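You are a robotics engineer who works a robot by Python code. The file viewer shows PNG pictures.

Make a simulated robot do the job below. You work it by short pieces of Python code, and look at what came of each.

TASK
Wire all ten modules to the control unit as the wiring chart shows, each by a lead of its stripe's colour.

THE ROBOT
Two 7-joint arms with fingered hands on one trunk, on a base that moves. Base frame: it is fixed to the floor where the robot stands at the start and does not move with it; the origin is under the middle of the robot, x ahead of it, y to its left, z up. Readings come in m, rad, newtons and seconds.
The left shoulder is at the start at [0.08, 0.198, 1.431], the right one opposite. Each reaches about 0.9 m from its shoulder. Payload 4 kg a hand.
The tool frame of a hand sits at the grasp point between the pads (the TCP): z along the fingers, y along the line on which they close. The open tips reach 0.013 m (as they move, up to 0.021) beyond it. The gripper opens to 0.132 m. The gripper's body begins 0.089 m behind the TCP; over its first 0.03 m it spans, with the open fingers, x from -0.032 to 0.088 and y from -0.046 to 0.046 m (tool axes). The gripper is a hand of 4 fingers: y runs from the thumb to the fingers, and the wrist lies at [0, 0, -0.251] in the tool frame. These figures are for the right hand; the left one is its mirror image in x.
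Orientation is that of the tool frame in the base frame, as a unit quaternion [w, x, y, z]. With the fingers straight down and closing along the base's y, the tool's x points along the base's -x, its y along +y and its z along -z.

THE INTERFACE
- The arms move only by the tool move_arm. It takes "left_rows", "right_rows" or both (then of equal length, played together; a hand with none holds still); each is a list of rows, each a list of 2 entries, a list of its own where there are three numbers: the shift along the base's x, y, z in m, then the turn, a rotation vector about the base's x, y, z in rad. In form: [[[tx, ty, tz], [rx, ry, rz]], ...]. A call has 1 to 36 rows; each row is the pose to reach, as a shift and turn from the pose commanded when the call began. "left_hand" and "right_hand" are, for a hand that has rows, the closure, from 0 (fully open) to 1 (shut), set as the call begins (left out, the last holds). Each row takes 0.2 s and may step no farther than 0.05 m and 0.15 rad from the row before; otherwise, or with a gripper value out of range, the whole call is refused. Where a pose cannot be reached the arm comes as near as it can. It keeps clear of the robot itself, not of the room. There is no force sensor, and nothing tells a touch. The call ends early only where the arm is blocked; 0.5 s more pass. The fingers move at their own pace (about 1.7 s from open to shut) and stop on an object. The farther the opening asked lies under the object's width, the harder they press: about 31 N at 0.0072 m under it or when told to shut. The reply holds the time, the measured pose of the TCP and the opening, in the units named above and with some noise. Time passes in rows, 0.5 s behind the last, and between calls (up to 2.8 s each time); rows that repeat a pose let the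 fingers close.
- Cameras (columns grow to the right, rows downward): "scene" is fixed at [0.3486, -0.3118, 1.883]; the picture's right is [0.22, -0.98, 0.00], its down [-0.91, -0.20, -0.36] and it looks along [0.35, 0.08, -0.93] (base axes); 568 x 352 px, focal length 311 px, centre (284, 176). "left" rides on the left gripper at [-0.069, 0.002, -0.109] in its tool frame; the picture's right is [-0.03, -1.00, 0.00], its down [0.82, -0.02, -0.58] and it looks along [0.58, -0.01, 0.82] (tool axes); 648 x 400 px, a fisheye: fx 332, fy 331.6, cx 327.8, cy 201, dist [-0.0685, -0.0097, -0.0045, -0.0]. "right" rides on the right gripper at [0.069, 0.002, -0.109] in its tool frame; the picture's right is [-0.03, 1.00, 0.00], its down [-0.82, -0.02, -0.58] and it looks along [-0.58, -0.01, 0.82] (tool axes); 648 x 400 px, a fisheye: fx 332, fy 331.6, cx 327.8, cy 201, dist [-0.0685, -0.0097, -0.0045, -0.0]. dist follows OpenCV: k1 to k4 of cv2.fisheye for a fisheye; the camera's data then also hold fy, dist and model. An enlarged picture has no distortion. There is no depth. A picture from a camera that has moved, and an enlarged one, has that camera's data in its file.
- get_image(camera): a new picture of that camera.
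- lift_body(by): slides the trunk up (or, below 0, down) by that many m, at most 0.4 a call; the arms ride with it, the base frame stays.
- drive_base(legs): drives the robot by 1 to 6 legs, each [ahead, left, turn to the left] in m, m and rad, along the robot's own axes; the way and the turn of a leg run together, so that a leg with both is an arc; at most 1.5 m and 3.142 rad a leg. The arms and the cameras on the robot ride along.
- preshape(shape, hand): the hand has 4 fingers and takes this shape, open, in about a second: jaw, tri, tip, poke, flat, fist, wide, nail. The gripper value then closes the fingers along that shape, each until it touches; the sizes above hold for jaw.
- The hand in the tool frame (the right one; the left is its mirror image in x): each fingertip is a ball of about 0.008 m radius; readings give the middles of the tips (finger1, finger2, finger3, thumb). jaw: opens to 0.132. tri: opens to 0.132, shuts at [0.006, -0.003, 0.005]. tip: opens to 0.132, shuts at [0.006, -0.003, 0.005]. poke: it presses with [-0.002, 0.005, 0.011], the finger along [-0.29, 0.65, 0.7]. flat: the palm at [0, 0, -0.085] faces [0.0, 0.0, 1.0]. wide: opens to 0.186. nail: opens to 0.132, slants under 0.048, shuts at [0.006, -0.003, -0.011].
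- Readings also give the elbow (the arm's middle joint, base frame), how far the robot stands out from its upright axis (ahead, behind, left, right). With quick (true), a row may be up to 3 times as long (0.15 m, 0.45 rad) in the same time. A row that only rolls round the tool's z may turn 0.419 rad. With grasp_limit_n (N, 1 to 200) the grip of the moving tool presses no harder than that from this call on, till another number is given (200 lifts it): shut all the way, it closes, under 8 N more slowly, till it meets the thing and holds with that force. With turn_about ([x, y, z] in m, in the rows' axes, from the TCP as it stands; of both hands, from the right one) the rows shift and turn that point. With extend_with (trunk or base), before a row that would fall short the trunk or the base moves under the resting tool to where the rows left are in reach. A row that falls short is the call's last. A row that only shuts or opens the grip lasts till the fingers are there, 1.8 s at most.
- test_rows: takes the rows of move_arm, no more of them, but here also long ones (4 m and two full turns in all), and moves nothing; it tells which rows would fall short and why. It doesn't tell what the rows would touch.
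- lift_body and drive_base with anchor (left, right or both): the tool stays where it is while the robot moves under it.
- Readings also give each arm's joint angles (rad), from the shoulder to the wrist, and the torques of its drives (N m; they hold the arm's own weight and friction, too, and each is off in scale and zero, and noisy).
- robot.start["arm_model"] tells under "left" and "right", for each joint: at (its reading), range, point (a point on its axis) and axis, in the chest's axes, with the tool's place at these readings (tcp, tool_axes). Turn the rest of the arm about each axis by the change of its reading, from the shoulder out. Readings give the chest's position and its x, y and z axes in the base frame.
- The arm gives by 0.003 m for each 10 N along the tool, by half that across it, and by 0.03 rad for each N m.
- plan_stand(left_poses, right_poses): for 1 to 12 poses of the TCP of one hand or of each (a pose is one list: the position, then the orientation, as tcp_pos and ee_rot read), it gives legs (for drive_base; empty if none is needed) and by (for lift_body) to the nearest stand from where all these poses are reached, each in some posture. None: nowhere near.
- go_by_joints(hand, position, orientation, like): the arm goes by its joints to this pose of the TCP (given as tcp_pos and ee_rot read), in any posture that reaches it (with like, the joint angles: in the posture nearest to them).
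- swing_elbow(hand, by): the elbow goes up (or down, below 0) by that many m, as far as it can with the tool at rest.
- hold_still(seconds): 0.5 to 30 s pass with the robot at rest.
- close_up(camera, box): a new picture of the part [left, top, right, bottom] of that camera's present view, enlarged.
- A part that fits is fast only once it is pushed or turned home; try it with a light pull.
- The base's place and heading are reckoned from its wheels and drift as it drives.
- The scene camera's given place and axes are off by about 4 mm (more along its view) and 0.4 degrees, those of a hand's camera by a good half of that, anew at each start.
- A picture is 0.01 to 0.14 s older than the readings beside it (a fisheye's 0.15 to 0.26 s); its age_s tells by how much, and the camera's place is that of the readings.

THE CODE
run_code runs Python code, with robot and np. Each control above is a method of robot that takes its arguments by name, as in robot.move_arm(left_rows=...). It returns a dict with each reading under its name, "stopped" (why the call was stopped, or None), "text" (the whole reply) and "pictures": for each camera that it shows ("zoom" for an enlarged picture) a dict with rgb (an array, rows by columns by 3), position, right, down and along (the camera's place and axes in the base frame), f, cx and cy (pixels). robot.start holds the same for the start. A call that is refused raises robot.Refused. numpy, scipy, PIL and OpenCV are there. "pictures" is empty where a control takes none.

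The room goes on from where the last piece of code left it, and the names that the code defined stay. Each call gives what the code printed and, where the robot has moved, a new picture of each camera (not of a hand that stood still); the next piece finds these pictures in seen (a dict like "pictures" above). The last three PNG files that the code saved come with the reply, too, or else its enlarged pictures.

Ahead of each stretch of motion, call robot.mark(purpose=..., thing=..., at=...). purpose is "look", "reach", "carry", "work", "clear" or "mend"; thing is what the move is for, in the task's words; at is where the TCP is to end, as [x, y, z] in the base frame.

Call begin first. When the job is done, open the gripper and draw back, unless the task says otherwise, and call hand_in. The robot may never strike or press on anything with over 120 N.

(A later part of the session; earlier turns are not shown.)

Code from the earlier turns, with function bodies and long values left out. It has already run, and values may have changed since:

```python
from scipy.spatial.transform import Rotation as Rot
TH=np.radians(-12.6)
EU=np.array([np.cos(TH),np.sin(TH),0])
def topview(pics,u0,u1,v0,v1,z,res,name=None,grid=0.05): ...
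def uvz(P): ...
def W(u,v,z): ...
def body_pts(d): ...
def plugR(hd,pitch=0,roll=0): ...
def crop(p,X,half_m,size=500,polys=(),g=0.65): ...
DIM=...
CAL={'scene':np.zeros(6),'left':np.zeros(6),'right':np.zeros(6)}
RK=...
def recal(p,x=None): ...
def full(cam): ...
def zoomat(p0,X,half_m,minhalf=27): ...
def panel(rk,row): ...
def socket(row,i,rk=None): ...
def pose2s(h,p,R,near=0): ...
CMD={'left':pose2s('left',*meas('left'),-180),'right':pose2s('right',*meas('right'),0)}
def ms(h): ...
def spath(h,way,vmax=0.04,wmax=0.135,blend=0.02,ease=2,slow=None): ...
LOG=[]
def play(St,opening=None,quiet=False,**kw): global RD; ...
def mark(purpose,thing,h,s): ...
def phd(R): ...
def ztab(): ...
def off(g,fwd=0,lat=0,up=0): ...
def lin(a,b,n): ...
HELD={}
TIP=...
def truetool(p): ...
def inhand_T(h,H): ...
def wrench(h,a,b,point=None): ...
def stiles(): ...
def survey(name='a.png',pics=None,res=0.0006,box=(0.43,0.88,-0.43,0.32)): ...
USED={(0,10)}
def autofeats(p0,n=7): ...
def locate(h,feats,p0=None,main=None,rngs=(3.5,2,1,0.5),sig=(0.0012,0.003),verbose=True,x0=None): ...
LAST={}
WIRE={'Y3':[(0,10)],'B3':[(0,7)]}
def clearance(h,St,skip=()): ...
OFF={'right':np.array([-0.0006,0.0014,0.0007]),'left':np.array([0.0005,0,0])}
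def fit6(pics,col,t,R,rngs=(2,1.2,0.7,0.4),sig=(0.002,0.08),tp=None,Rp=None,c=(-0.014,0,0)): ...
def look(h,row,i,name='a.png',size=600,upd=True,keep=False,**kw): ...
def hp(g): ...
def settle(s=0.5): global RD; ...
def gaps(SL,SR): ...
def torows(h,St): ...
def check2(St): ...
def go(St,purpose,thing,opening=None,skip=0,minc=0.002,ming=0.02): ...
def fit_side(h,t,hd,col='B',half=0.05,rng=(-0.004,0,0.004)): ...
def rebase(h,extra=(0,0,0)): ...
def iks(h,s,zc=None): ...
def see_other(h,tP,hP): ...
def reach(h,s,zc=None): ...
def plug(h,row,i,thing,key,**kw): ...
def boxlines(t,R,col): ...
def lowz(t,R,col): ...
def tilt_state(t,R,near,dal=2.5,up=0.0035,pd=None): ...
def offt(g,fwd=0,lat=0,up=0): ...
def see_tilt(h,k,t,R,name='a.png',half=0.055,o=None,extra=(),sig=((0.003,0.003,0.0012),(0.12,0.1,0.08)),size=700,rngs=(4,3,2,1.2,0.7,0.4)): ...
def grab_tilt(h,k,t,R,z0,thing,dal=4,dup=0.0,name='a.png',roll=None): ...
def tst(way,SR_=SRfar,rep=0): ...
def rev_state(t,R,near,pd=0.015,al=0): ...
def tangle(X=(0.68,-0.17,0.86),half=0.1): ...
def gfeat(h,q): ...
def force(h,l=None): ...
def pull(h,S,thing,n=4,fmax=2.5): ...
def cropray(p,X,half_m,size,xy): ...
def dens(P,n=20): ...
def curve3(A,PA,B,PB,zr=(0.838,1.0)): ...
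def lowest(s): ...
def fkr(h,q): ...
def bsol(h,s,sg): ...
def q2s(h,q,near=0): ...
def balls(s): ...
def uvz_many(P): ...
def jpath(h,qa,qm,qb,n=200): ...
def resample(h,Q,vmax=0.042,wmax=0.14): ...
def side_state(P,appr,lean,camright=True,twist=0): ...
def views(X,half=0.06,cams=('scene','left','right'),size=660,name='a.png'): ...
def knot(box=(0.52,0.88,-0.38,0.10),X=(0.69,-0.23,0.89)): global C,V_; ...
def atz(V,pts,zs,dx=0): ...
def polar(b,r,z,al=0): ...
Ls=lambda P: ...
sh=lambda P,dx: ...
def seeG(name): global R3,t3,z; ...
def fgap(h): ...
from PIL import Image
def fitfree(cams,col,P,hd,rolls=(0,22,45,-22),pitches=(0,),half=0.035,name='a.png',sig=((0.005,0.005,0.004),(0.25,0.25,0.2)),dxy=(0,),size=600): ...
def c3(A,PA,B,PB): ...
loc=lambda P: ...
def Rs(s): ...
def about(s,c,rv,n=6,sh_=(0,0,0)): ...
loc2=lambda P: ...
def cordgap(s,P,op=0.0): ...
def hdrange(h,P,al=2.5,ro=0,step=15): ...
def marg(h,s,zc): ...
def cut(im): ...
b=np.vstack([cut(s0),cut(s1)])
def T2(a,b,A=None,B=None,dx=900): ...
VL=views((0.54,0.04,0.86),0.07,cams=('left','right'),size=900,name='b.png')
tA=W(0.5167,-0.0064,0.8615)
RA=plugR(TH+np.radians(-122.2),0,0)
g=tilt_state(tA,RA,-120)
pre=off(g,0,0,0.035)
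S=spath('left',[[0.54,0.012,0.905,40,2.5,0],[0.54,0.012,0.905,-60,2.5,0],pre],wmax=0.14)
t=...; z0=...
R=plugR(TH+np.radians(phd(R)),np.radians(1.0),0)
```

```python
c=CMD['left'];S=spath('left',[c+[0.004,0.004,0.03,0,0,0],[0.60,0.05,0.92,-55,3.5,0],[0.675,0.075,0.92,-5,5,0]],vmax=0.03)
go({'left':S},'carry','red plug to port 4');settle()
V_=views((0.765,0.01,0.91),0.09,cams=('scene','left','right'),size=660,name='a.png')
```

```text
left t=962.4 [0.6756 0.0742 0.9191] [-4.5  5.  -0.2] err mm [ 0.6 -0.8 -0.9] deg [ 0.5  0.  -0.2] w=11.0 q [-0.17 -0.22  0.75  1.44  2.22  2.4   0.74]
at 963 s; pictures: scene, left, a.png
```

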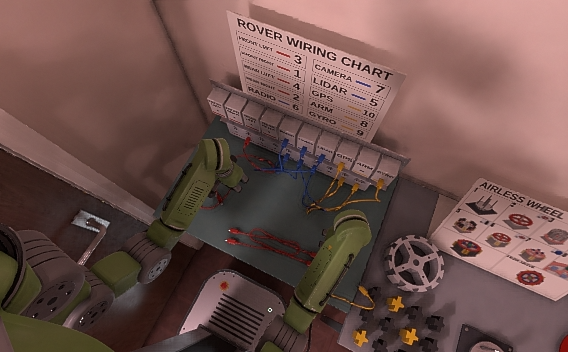

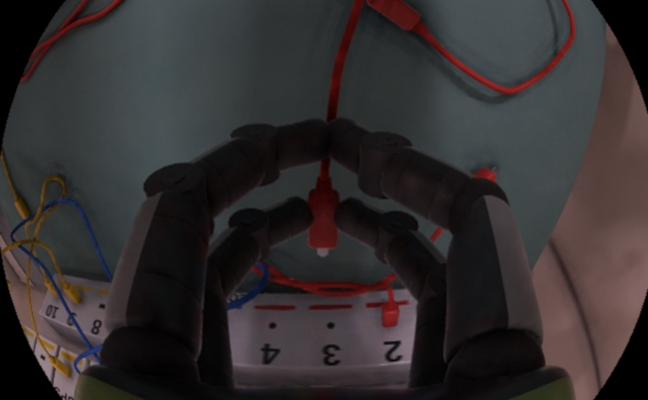

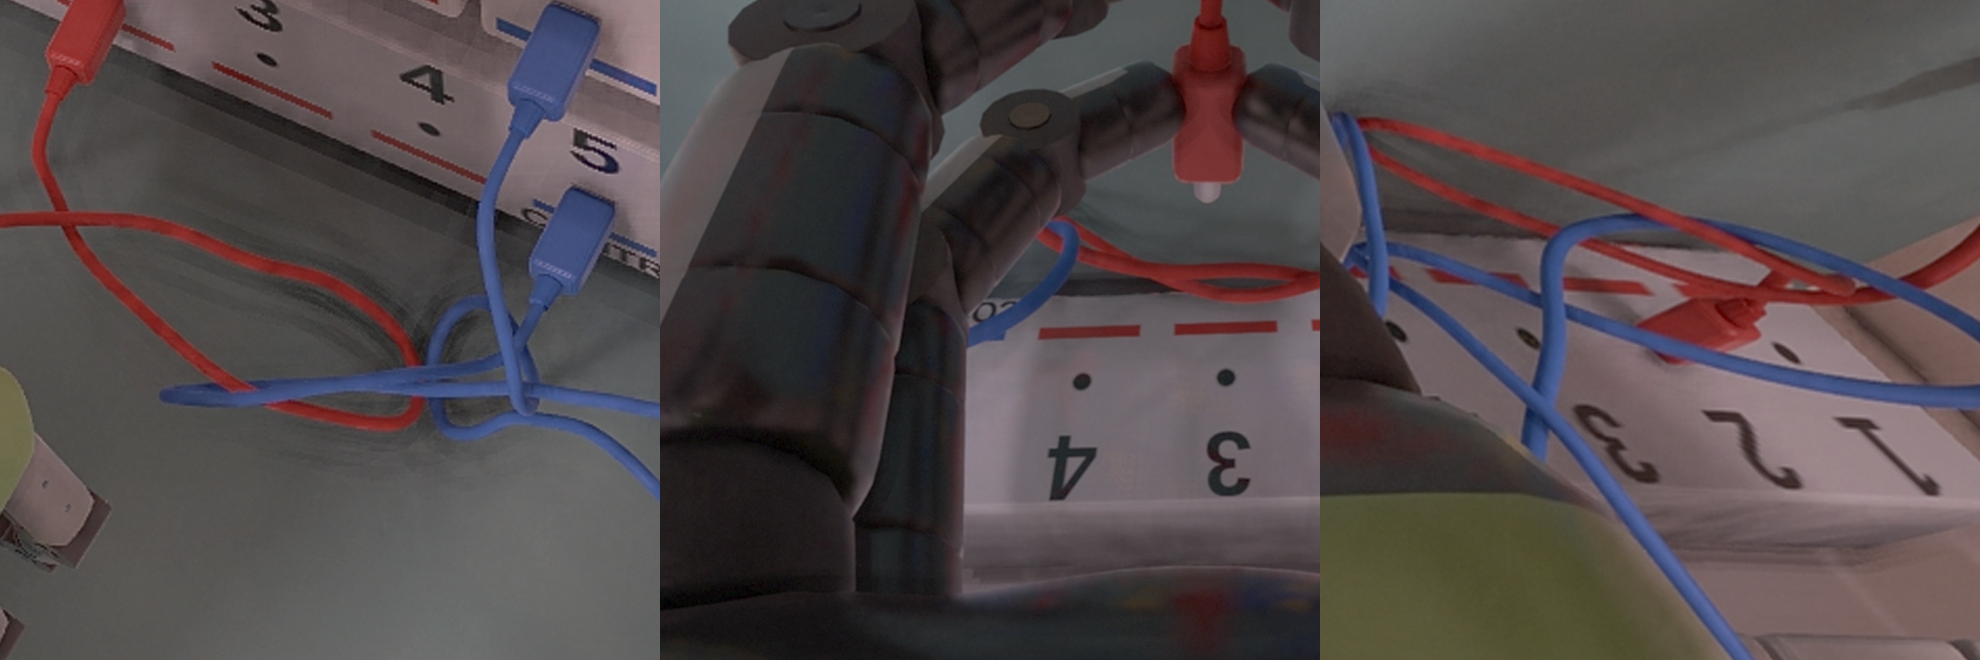

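```python
V_=views((0.755,0.0,0.94),0.11,cams=('scene','right'),size=950,name='a.png')
```

```text
at 963 s; pictures: a.png
```

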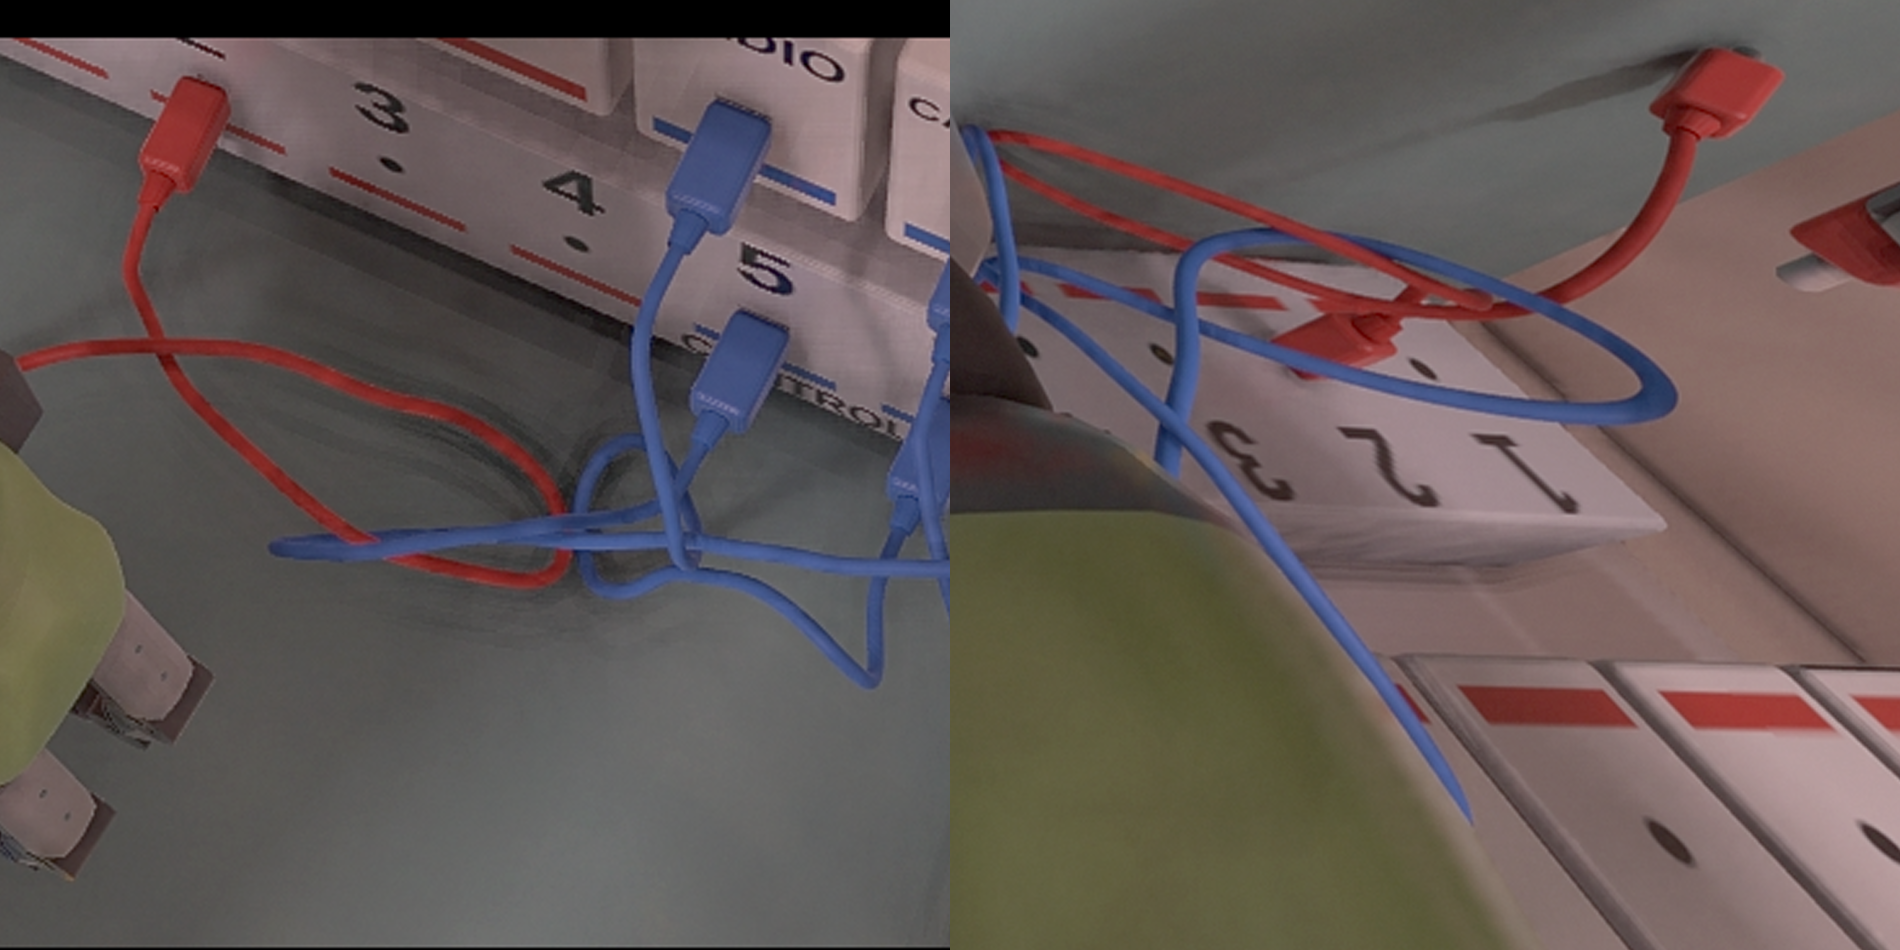

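```python
S_=V_['scene'];R_=V_['right']
for nm,PR_,PS_ in (('B2 from port5',[(1020,265),(1100,290),(1200,330),(1350,380),(1500,408),(1620,414),(1668,398)],[(700,450),(670,505),(580,522),(450,538),(350,545),(280,548),(270,548)]),
 ('B2 to LIDAR',[(1640,365),(1550,315),(1450,272),(1350,243),(1270,235),(1200,252),(1183,320),(1168,460)],[(270,548),(300,552),(380,548),(480,540),(600,540),(750,552),(850,567),(945,570)]),
 ('B1 upper',[(1030,300),(1120,372),(1200,450),(1300,580),(1400,705),(1465,810)],[(690,230),(650,310),(640,380),(660,470),(680,555),(690,565),(690,520),(665,450),(635,438)]),
 ('R1 out',[(1480,300),(1400,270),(1300,232),(1150,178),(1030,140)],[(130,265),(165,360),(250,455),(360,540),(450,575),(540,580),(565,550)]),
 ('R1 back',[(1010,175),(1100,215),(1250,270),(1400,308),(1540,303),(1650,225)],[(565,550),(545,480),(470,420),(380,395),(280,355),(160,345),(20,365)])):
    print(nm);print(c3(R_,sh(PR_,950),S_,PS_).round(4))
```

```text
B2 from port5
[[ 0.785  -0.0286  0.8838]
 [ 0.7741 -0.0219  0.8947]
 [ 0.7629 -0.0164  0.9088]
 [ 0.7486 -0.0058  0.9239]
 [ 0.7361  0.0079  0.9326]
 [ 0.7268  0.0219  0.9358]
 [ 0.7225  0.0311  0.9339]]
B2 to LIDAR
[[ 0.723   0.0361  0.9272]
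 [ 0.7276  0.037   0.9154]
 [ 0.734   0.0349  0.9031]
 [ 0.7424  0.0284  0.8927]
 [ 0.7506  0.0184  0.8876]
 [ 0.759   0.0031  0.8891]
 [ 0.7615 -0.019   0.9066]
 [ 0.7624 -0.0558  0.9374]]
B1 upper
[[ 0.7838 -0.0353  0.8942]
 [ 0.7755 -0.0451  0.8978]
 [ 0.7627 -0.0458  0.9575]
 [ 0.7547 -0.0558  0.9591]
 [ 0.7656 -0.042   0.9751]
 [ 0.7566 -0.0532  0.9761]
 [ 0.7659 -0.0417  0.9751]
 [ 0.7755 -0.0339  0.9877]]
R1 out
[[ 0.7869  0.1147  0.8762]
 [ 0.7471  0.0431  0.8969]
 [ 0.7466  0.0227  0.8884]
 [ 0.7561  0.0053  0.8693]
 [ 0.7698 -0.0063  0.8502]]
R1 back
[[0.7907 0.0023 0.8504]
 [0.7952 0.0081 0.8477]
 [0.7959 0.031  0.8598]
 [0.7851 0.0536 0.8804]
 [0.7758 0.0787 0.8936]
 [0.7619 0.1046 0.8964]]
at 963 s; pictures: none, as the robot has not moved
```

```python
def end_state(h,row,i,gap=0.004,alpha=0,roll=0,pitch=None):
    H=HELD[h];col=H['col'];ih=inhand_T(h,H);o,n,l=panel(RK,row)
    pt=max(alpha+ih[4],0.7) if pitch is None else pitch
    Rp=plugR(TH+RK['yaw'],np.radians(pt),np.radians(roll+ih[5]) if col=='R' else 0);Rt=Rp@H['R'].T;tp=socket(row,i)-(TIP[col]['L']+gap)*n
    s=pose2s(h,tp-Rt@H['t'],Rt,0);s[:3]-=OFF[h];return s
s=end_state('left',0,4,0.004,0,-7);print(s.round(4),OFF)
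S=spath('left',[[0.74,0.088,0.93,-2,s[4],-3],[0.797,0.075,0.925,s[3],s[4],-7],s+[-0.004,0.025,0.016,0,0,0],s],vmax=0.025,blend=0.012,slow=(0.006,0.003))
B2=[[0.80,-0.034,0.885],[0.785,-0.0286,0.8838],[0.7741,-0.0219,0.8947],[0.7629,-0.0164,0.9088],[0.7486,-0.0058,0.9239],[0.7361,0.0079,0.9326],[0.7225,0.0311,0.9339],[0.7276,0.037,0.9154],[0.7424,0.0284,0.8927],[0.759,0.0031,0.8891],[0.7615,-0.019,0.9066],[0.7624,-0.0558,0.9374]]
print([cordgap(x,B2,0.007) for x in S],clearance('left',S),clearance('left',[s+[0.0135+0.002,0,0,0,0,0]]))
go({'left':S},'carry','red plug to port 4');settle();a=look('left',0,4)
```

```text
[ 0.8092  0.0191  0.8881  0.3519  5.512  -6.9877] {'right': array([-0.001 ,  0.0015,  0.    ]), 'left': array([-0.0008,  0.    , -0.0004])}
[(0.034, 10), (0.021, 10), (0.017, 10), (0.021, 26), (0.016, 26), (0.026, 26), (0.021, 27), (0.011, 27), (0.003, 26), (0.002, 26), (0.001, 26)] (0.0052, (1, 5), 10, 14) (0.0047, (1, 5), 0, 14)
left t=965.6 [0.8101 0.017  0.8871] [ 0.6  5.7 -7. ] err mm [ 0.9 -2.1 -1.1] deg [ 0.3  0.2 -0. ] w=9.0 q [-0.18  0.38  0.35  1.    2.59  1.98  1.12]
locate [ 2.4 -1.4 -0.3] +- [0.56 0.33 0.52] [ 1.7 -0.8 -0.1] h0.4:16/0.4 h0.8:19/0.3 s0.9:23/0.4
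held [19.61 -0.03 -4.73  0.12 -4.91  0.02] n 52 res 0.34
tip: ahead -1.79 left -0.14 up -0.79 | front face: ahead -11.29 left -0.13 up -0.92 | yaw -0.1 pitch 0.8 roll -6.9
hand-CMD [ 1.7 -0.3 -1.1  0.3  0.1  0. ]
at 966 s; pictures: scene, left, a.png
```

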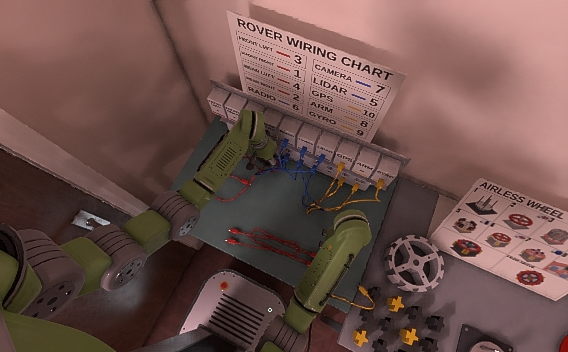

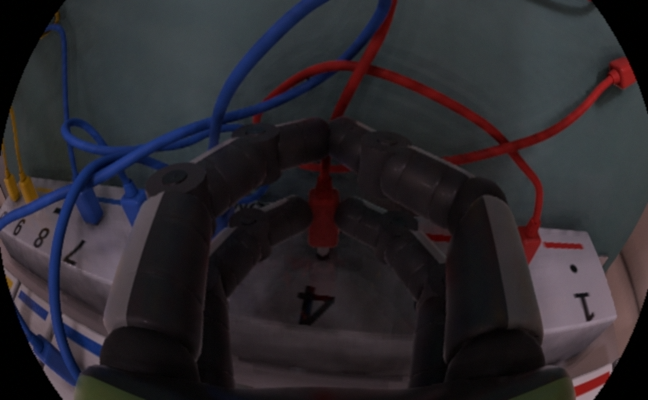

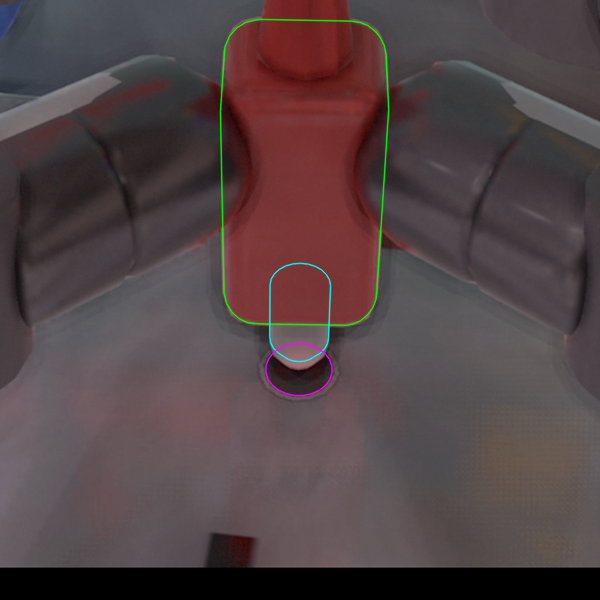

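```python
print(fgap('left'));plug('left',0,4,'red plug into port 4','R4')
```

```text
(np.float64(25.2), np.float64(10.9))
mouth force [ 3.1 -0.7 -0.4]
locate [ 1.1 -0.5  0.3] +- [0.44 0.42 0.49] [ 0.1 -1.  -0.3] h0.4:15/0.4 s1.6:18/0.1
held [17.86 -0.32 -4.85  0.26 -2.38  0.93] n 55 res 0.55
tip: ahead 0.68 left -0.16 up -0.15 | front face: ahead -8.81 left -0.22 up -0.68 | yaw 0.4 pitch 3.2 roll -6.0
hand-CMD [ 0.9 -0.2 -1.2  0.3  0.1  0. ]
NOT IN THE MOUTH
{'Y3': [(0, 10), (1, 8)], 'B3': [(0, 7), (1, 6)], 'R1': [(0, 2)], 'Y1': [], 'Y2': [(0, 9), (1, 10)], 'B2': [(0, 5), (1, 7)], 'B1': [(0, 6), (1, 5)]}
at 968 s; pictures: scene, left, a.png
```

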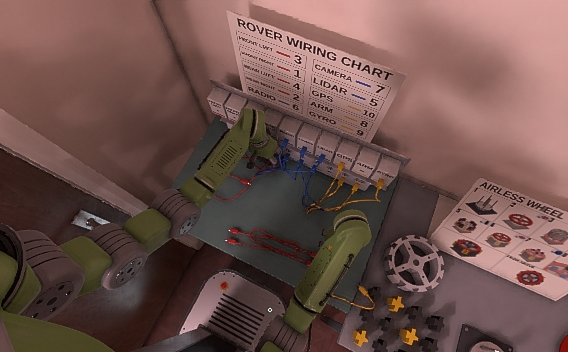

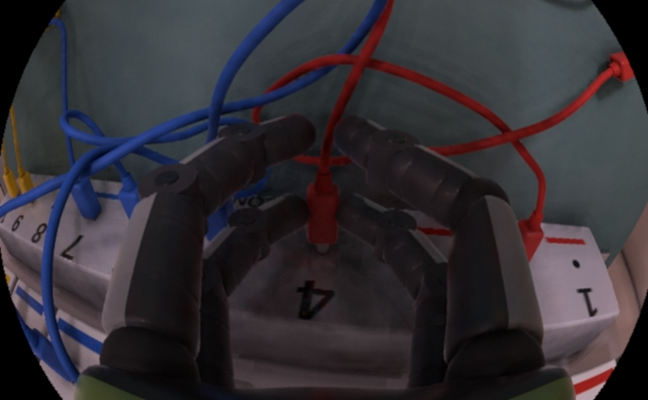

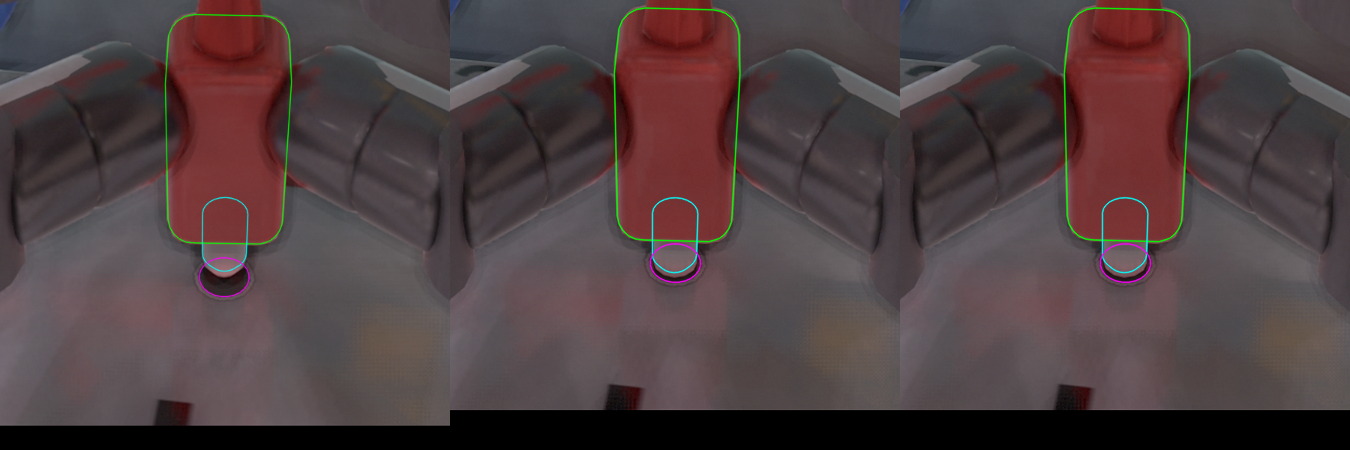

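```python
print(fgap('left'),wrench('left',LAST['left']['base'],LOG[-1])[0].round(1),RK['rd'],RK['hoff'])
p0=full('left');X=socket(0,4);ims=[]
for k in range(3):
    z=zoomat(p0,X,0.012,minhalf=20);ims.append(crop(z,X-0.002*EU,0.011,700,[],g=0.5).astype(float))
Image.fromarray(np.mean(ims,0).astype(np.uint8)).save('a.png')
V_=views(uvz(X)+[-0.01,0,0],0.025,cams=('scene','right'),size=700,name='b.png')
a=look('left',0,4,name=None)
```

```text
(np.float64(25.8), np.float64(22.3)) [ 3.1 -0.7 -0.4] 0.006412422943847594 0.0003601362367134156
locate [ 1.1 -0.4  0.3] +- [0.44 0.42 0.49] [ 0.3 -1.1 -0.4] h0.4:15/0.4 s1.6:18/0.1
held [17.93 -0.32 -4.87  0.23 -1.62  1.18] n 59 res 0.50
tip: ahead 0.78 left -0.13 up -0.01 | front face: ahead -8.70 left -0.20 up -0.67 | yaw 0.4 pitch 3.9 roll -5.8
hand-CMD [ 0.9 -0.2 -1.2  0.3  0.1  0. ]
at 968 s; pictures: a.png, b.png
```

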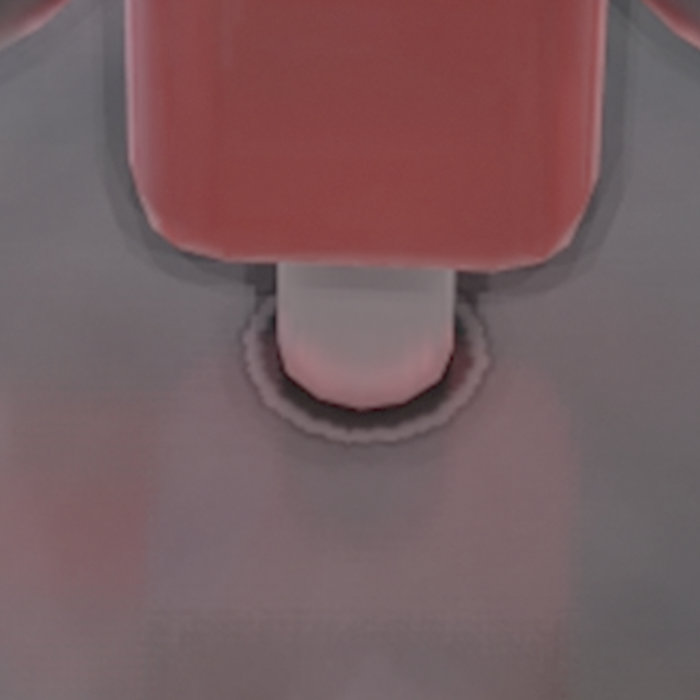

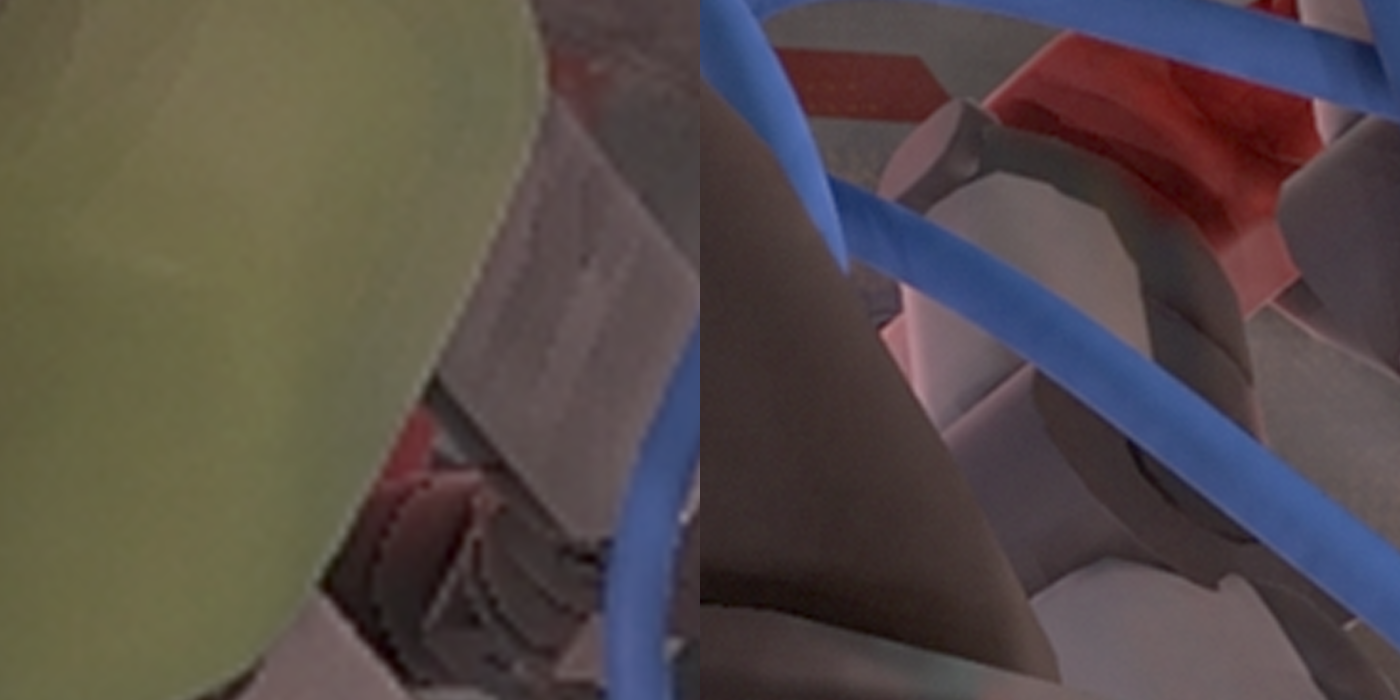

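```python
settle(3.0);print(fgap('left'),LOG[-1]['left_width'],wrench('left',LAST['left']['base'],LOG[-1])[0].round(1))
b=LAST['left'].get('base');a=look('left',0,4);LAST['left']['base']=b
```

```text
Traceback (most recent call last):
  File "code394", line 1, in <module>
    settle(3.0);print(fgap('left'),LOG[-1]['left_width'],wrench('left',LAST['left']['base'],LOG[-1])[0].round(1))
                                                                       ~~~~~~~~~~~~^^^^^^^^
KeyError: 'base'
at 971 s; pictures: scene
```

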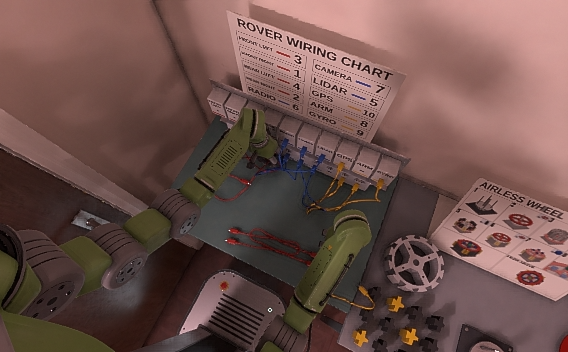

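```python
for l in LOG[-8:]:
    y=np.array(l['left_fingertips'])*1000;print(l['time'],round(y[1,1]-y[2,1],1),round(y[0,1]-y[3,1],1),l['left_width'],uvz(np.array(l['left_tcp_pos'])).round(4))
base=LOG[-4];print(base['time'],wrench('left',base,LOG[-1])[0].round(1))
a=look('left',0,4);LAST['left']['base']=base
```

```text
958.4 23.8 10.1 0.0117 [0.5359 0.0258 0.8698]
962.4 23.8 10.6 0.011 [0.6573 0.0757 0.9227]
962.9 23.8 10.6 0.011 [0.6571 0.0758 0.9225]
965.6 23.8 11.4 0.009 [0.7917 0.0174 0.8904]
966.1 25.2 10.9 0.0085 [0.7915 0.0174 0.8907]
967.4 25.8 22.3 0.006 [0.7954 0.0193 0.8908]
968.0 25.8 22.3 0.006 [0.7958 0.0191 0.8903]
971.0 24.2 22.3 0.0062 [0.7969 0.0182 0.8915]
966.1 [ 2.4 -0.8  0. ]
locate [ 1.1 -0.4  0.4] +- [0.43 0.42 0.49] [ 0.3 -1.1 -0.3] h0.4:14/0.3 s1.6:18/0.1
held [18.13 -0.25 -4.87  0.29 -2.17  1.49] n 58 res 0.45
tip: ahead 1.24 left -0.07 up -0.01 | front face: ahead -8.24 left -0.15 up -0.58 | yaw 0.4 pitch 3.4 roll -5.5
hand-CMD [ 1.2 -0.2 -1.1  0.3  0.1  0. ]
at 971 s; pictures: a.png
```

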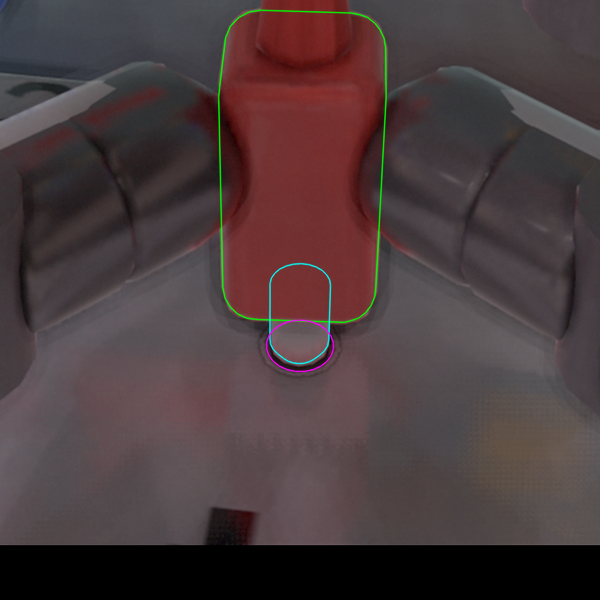

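```python
plug('left',0,4,'red plug into port 4','R4',stage=1);print(fgap('left'))
```

```text
push force [ 6.9 -0.5  1. ]
locate [ 1.6  0.6 -1. ] +- [0.25 0.46 0.3 ] [0.3 0.3 0.7] s1.6:28/0.1 s0.1:28/0.2 h0.1:24/0.2 h0.8:28/0.2
held [ 14.69  -0.6  -11.44   0.11 -22.69   0.4 ] n 24 res 0.55
tip: ahead 10.44 left -1.01 up -9.02 | front face: ahead 1.37 left -0.66 up -6.24 | yaw -2.2 pitch -17.0 roll -6.9
hand-CMD [-2.3  0.2 -1.8  0.3 -0.   0. ]
label shift left 0.0 up 0.0 match 0.94
gap mm 4.56 (raw 4.56)
ODD FIT
{'Y3': [(0, 10), (1, 8)], 'B3': [(0, 7), (1, 6)], 'R1': [(0, 2)], 'Y1': [], 'Y2': [(0, 9), (1, 10)], 'B2': [(0, 5), (1, 7)], 'B1': [(0, 6), (1, 5)]}
(np.float64(18.4), np.float64(22.3))
at 973 s; pictures: scene, left, a.png
```

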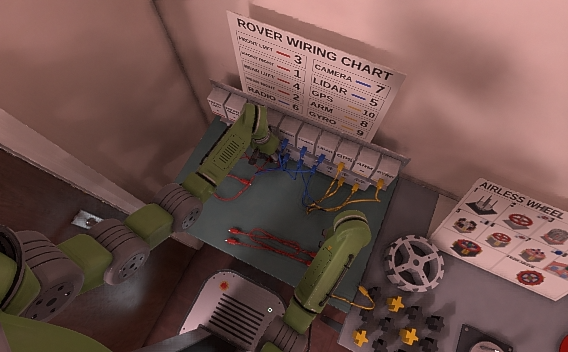

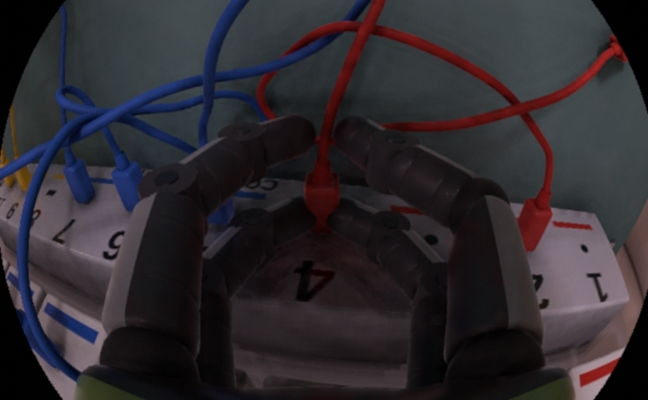

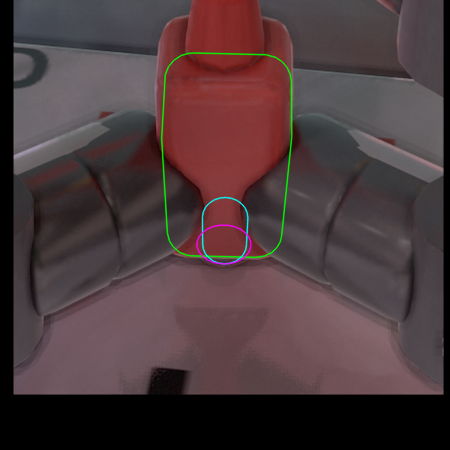

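```python
def seatfit(h,row,i,col,roll=0,name='a.png',gaps_=(0,0.002,0.004,0.006),size=700,feats=None):
    p0=full(h);x,V=locate(h,feats or autofeats(p0),p0);t=socket(row,i);z=zoomat(p0,t-0.016*EU,0.03);recal(z,CAL[h]+x);res=[]
    for g in gaps_:
        R=plugR(TH+RK['yaw'],0,np.radians(roll));res.append(fit6([z],col,t-g*EU,R,(2,1.2,0.7,0.4),((0.002,0.001,0.0003),(0.15 if col=='R' else 0.03,0.02,0.03))))
    o=max(res,key=lambda o:o[2]);t6,R6=o[:2]
    print('seat',row,i,'face (ahead,left,up) mm',np.round(uvz(t6-t)*1000,2),'ypr',np.round(Rot.from_matrix(plugR(TH+RK['yaw']).T@R6).as_euler('ZYX',degrees=True),1),'n',[r[2] for r in res])
    im=crop(z,t-0.016*EU,0.03,size,[(t6+body_pts(DIM[col])@R6.T,(0,255,0),True)])
    if name: Image.fromarray(im).save(name)
    return t6,R6,z,im
t6,R6,z,im=seatfit('left',0,4,'R',-6);print(pose2s('left',*truetool(z),0).round(4),CMD['left'].round(4),uvz(socket(0,4)))
```

```text
locate [ 1.6  0.6 -1. ] +- [0.25 0.46 0.3 ] [0.3 0.4 0.7] s1.6:28/0.1 s0.1:28/0.2 h0.1:24/0.2 h0.8:28/0.2
seat 0 4 face (ahead,left,up) mm [-3.13 -0.01 -0.19] ypr [ 0.6  0.7 -7.2] n [36, 37, 37, 36]
[ 0.8278  0.0197  0.8888  0.6626  5.4917 -6.9593] [ 0.8301  0.0195  0.8906  0.3519  5.512  -6.9877] [0.8422 0.0186 0.8852]
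at 973 s; pictures: a.png
```

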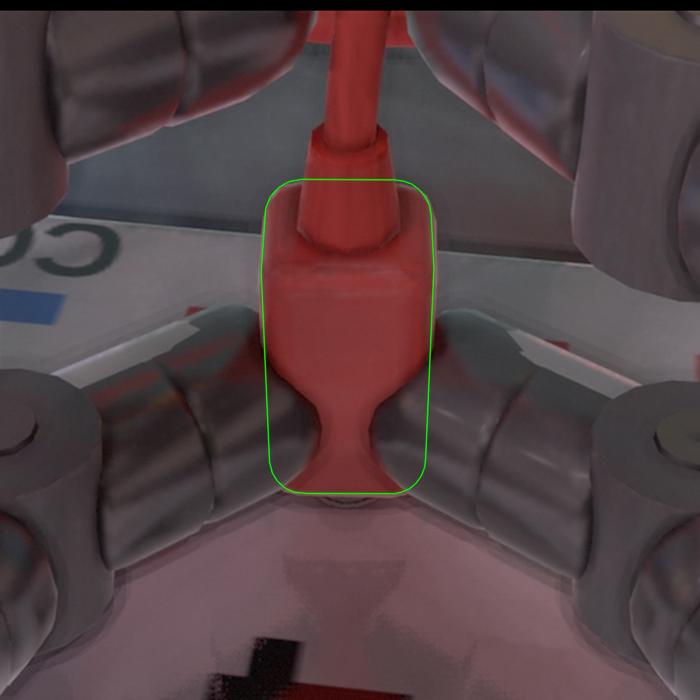

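```python
h='left';c=CMD[h].copy();tp=pose2s(h,*truetool(z),0);dz_=c[2]-tp[2]
g=np.array([0.8391-0.020-0.001,0.0192,0.8852+0.0008+0.0012,0.3,13,-7.])
mark('mend','red plug in port 4, not yet home',h,g)
play({h:np.array([c+[-0.002,0,0,0,0,0]]*2+lin(c+[-0.002,0,0,0,0,0],g,4))},{h:0.0215});settle()
t6,R6,z,im=seatfit('left',0,4,'R',-6);print(pose2s('left',*truetool(z),0).round(4),fgap(h))
```

```text
left t=974.2 [0.819  0.018  0.8885] [ 0.7 13.1 -7.3] err mm [ 0.9 -1.2  1.3] deg [ 0.4  0.1 -0.3] w=21.4 q [-0.19  0.3   0.35  1.12  2.64  1.84  1.18]
locate [ 0.7  0.5 -0.3] +- [0.29 0.6  0.36] [ 1.3 -0.3  0.8] s0.1:28/0.2 h0.1:24/0.3 s1.7:20/0.1 s0.9:28/0.3
seat 0 4 face (ahead,left,up) mm [-3.15  0.24 -0.39] ypr [-0.4  1.8 -5.8] n [57, 55, 56, 59]
[ 0.8198  0.0191  0.8869  0.7103 13.0334 -7.2063] (np.float64(38.0), np.float64(36.9))
at 975 s; pictures: scene, left, a.png
```

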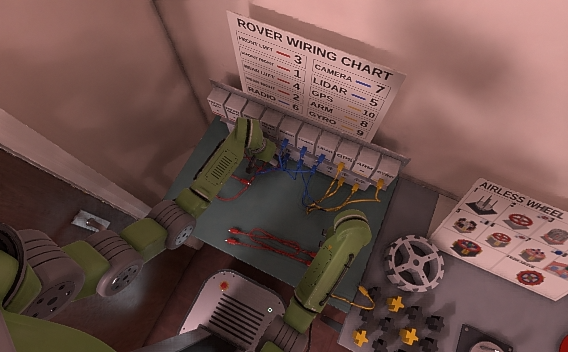

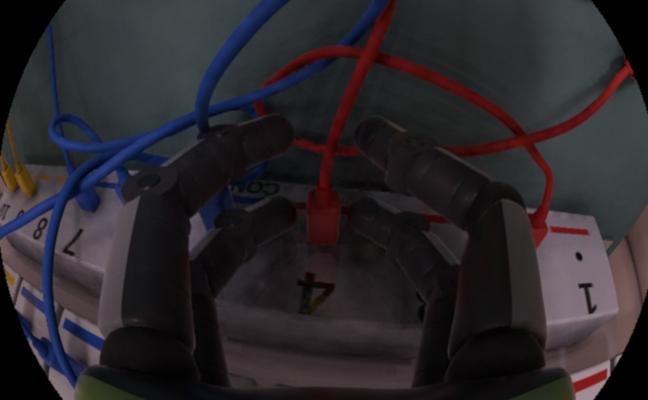

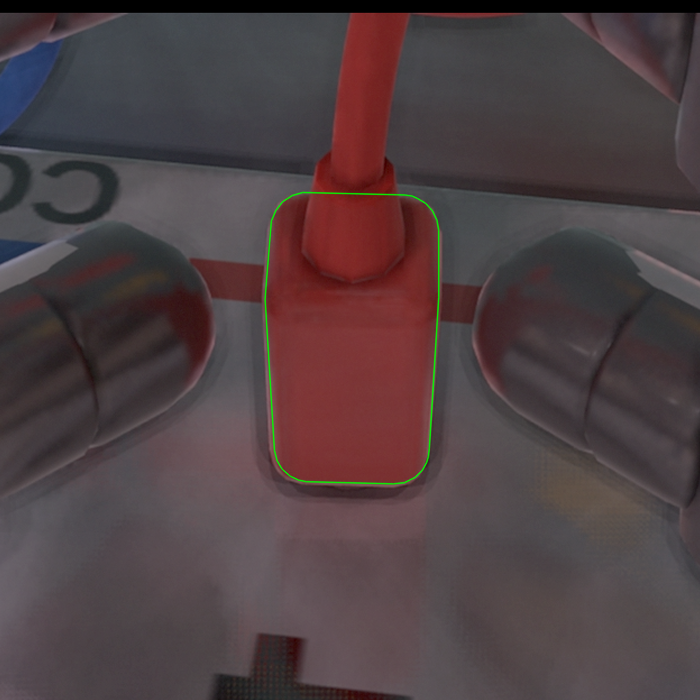

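```python
g=CMD[h]+[0,0.0003,-0.0008,0,0,0]
play({h:[g]*3},{h:0.0063},quiet=True);print(LOG[-1]['time'],fgap(h),LOG[-1]['left_width'])
def squeeze(h,target,tmax=10):
    t0=LOG[-1]['time']
    while LOG[-1]['time']-t0<tmax:
        f=fgap(h)
        if f[1]>18 and f[0]<=target: break
        settle(1.5);print(LOG[-1]['time'],fgap(h),LOG[-1][h+'_width'])
squeeze(h,23.6)
```

```text
977.0 (np.float64(25.5), np.float64(9.8)) 0.0071
978.5 (np.float64(26.3), np.float64(21.6)) 0.0065
980.1 (np.float64(26.3), np.float64(21.6)) 0.0061
981.6 (np.float64(25.4), np.float64(21.6)) 0.006
983.1 (np.float64(24.1), np.float64(21.6)) 0.006
984.6 (np.float64(24.2), np.float64(21.6)) 0.006
986.1 (np.float64(24.2), np.float64(21.6)) 0.0062
987.6 (np.float64(24.6), np.float64(21.6)) 0.0062
at 988 s; pictures: scene, left
```

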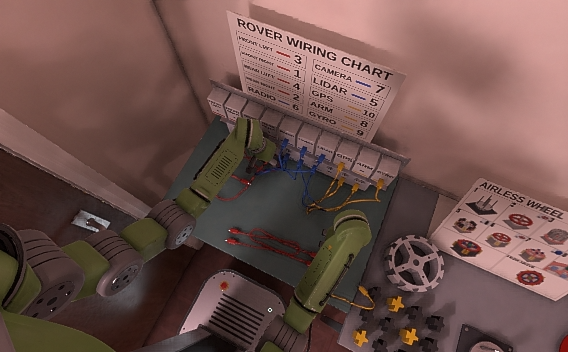

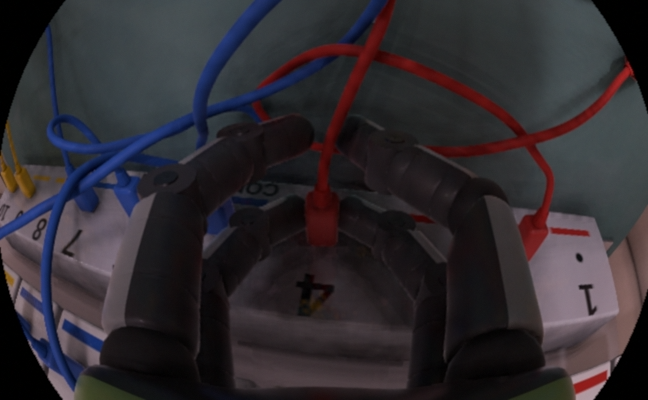

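```python
import inspect,time
print(fgap('left'),ms('left'))
```

```text
(np.float64(24.6), np.float64(21.6)) [ 0.8193  0.0199  0.8865  0.7979 13.0157 -7.2417]
at 988 s; pictures: none, as the robot has not moved
```

```python
h='left';base=LOG[-1];c=CMD[h].copy();s=c+[0.007,0,0,0,0,0]
mark('work','red lead, plug into port 4',h,s)
play({h:lin(c,s,4)});settle()
print(wrench(h,base,LOG[-1])[0].round(1),fgap(h))
o=seatfit(h,0,4,'R',-6)
```

```text
left t=988.9 [0.821  0.019  0.8849] [ 0.8 12.8 -7.5] err mm [-4.1 -0.5 -1.5] deg [ 0.5 -0.2 -0.5] w=6.2 q [-0.18  0.32  0.34  1.09  2.65  1.82  1.19]
[ 6.2 -0.   0.3] (np.float64(24.6), np.float64(21.6))
locate [1.2 1.2 0.8] +- [0.25 0.52 0.35] [-0.  -1.3  2.6] s1.6:20/0.2 s0.1:28/0.2 h0.1:24/0.3 s0.9:28/0.4
seat 0 4 face (ahead,left,up) mm [-0.21  0.06 -0.49] ypr [ 0.3  1.7 -5.7] n [46, 50, 40, 21]
at 989 s; pictures: scene, left, a.png
```

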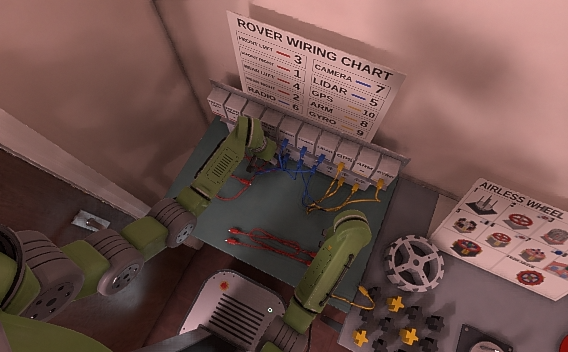

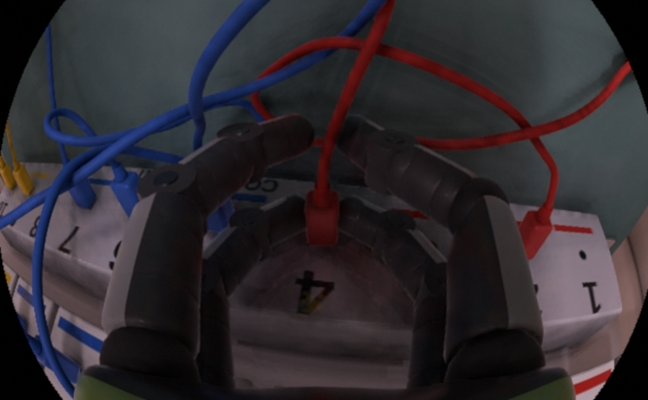

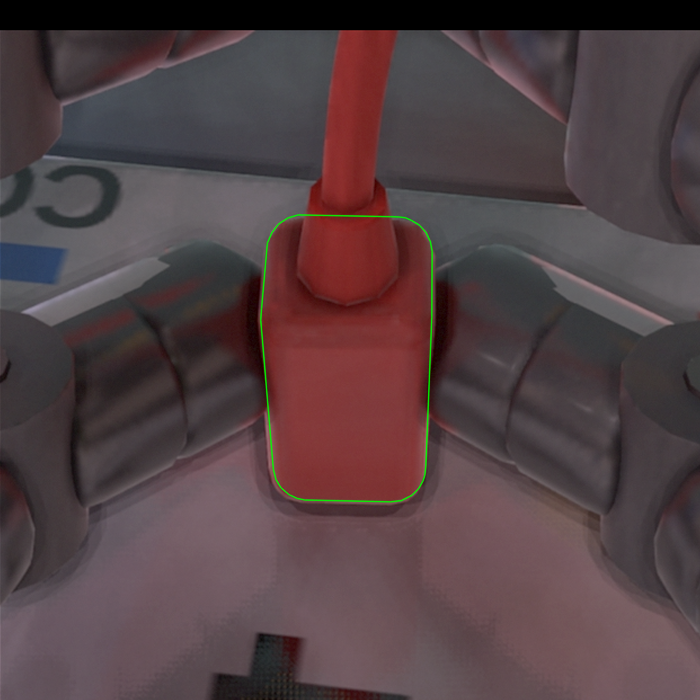

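```python
c=CMD[h].copy();s=c+[-0.0085,0,0,0,0,0]
mark('work','red lead, light pull at port 4',h,s)
play({h:[c+[0.0015,0,0,0,0,0]]+lin(c,s,3)});settle()
print(wrench(h,base,LOG[-1])[0].round(1),fgap(h))
o=seatfit(h,0,4,'R',-6)
```

```text
left t=990.7 [0.8232 0.0188 0.8865] [ 0.8 13.4 -7.2] err mm [ 6.6 -0.7  0.1] deg [ 0.5  0.4 -0.2] w=6.1 q [-0.19  0.3   0.35  1.12  2.64  1.83  1.18]
[-10.4  -0.3   1.5] (np.float64(24.6), np.float64(21.6))
locate [ 2.1  0.2 -0.2] +- [0.25 0.51 0.35] [ 1.  -1.1  0.7] s1.6:19/0.2 s0.1:28/0.2 h0.1:24/0.2 s0.9:28/0.3
seat 0 4 face (ahead,left,up) mm [ 0.87  0.03 -0.54] ypr [ 0.1  1.9 -5.7] n [37, 37, 36, 32]
at 991 s; pictures: scene, a.png
```

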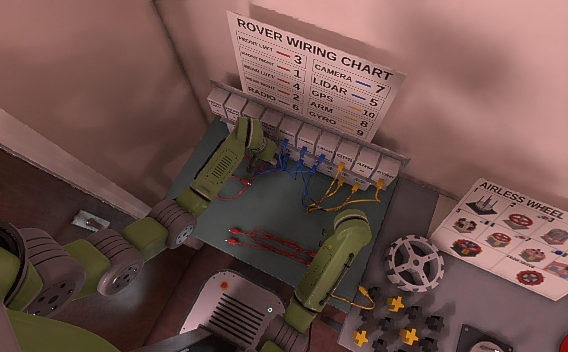

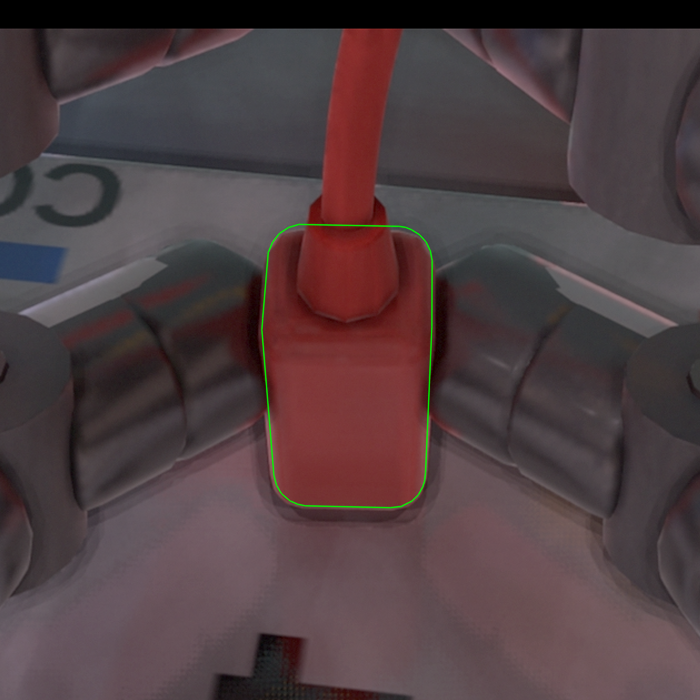

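```python
USED.add((0,4)); WIRE['R4']=[(0,4)]
z=robot.close_up(camera='scene',box=[190,120,420,330])['pictures']['zoom']
Image.fromarray(z['rgb']).save('a.png');print(z['rgb'].shape)
```

```text
(352, 568, 3)
at 991 s; pictures: a.png
```

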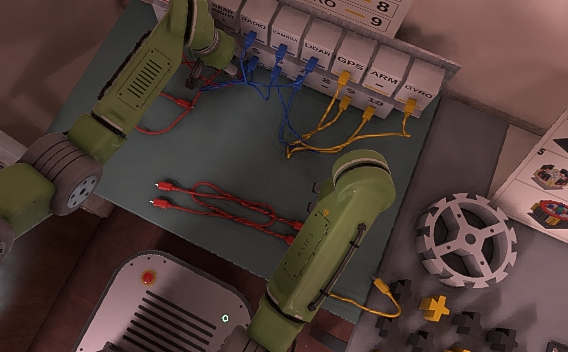

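```python
C=survey('a.png',res=0.0004,box=(0.44,0.86,-0.42,0.30))
pics=stiles()
im=topview(pics,0.45,0.63,-0.31,0.07,ztab()+0.004,0.0002);im.save('b.png');print(im.size)
```

```text
0 R [0.6953 0.0522] -89 n 45 area 509
1 R [ 0.5697 -0.2661] -84 n 29 area 255
2 R [0.5212 0.0297] 105 n 56 area 430
3 R [0.488  0.0214] 104 n 49 area 436
4 B [ 0.844  -0.0186] 32 n 20 area 264
5 B [ 0.8524 -0.0797] 3 n 36 area 243
6 B [ 0.85  -0.134] 0 n 34 area 229
7 Y [ 0.8474 -0.2422] -8 n 24 area 226
8 Y [ 0.8472 -0.2953] -8 n 22 area 233
(1900, 900)
at 991 s; pictures: a.png, b.png
```

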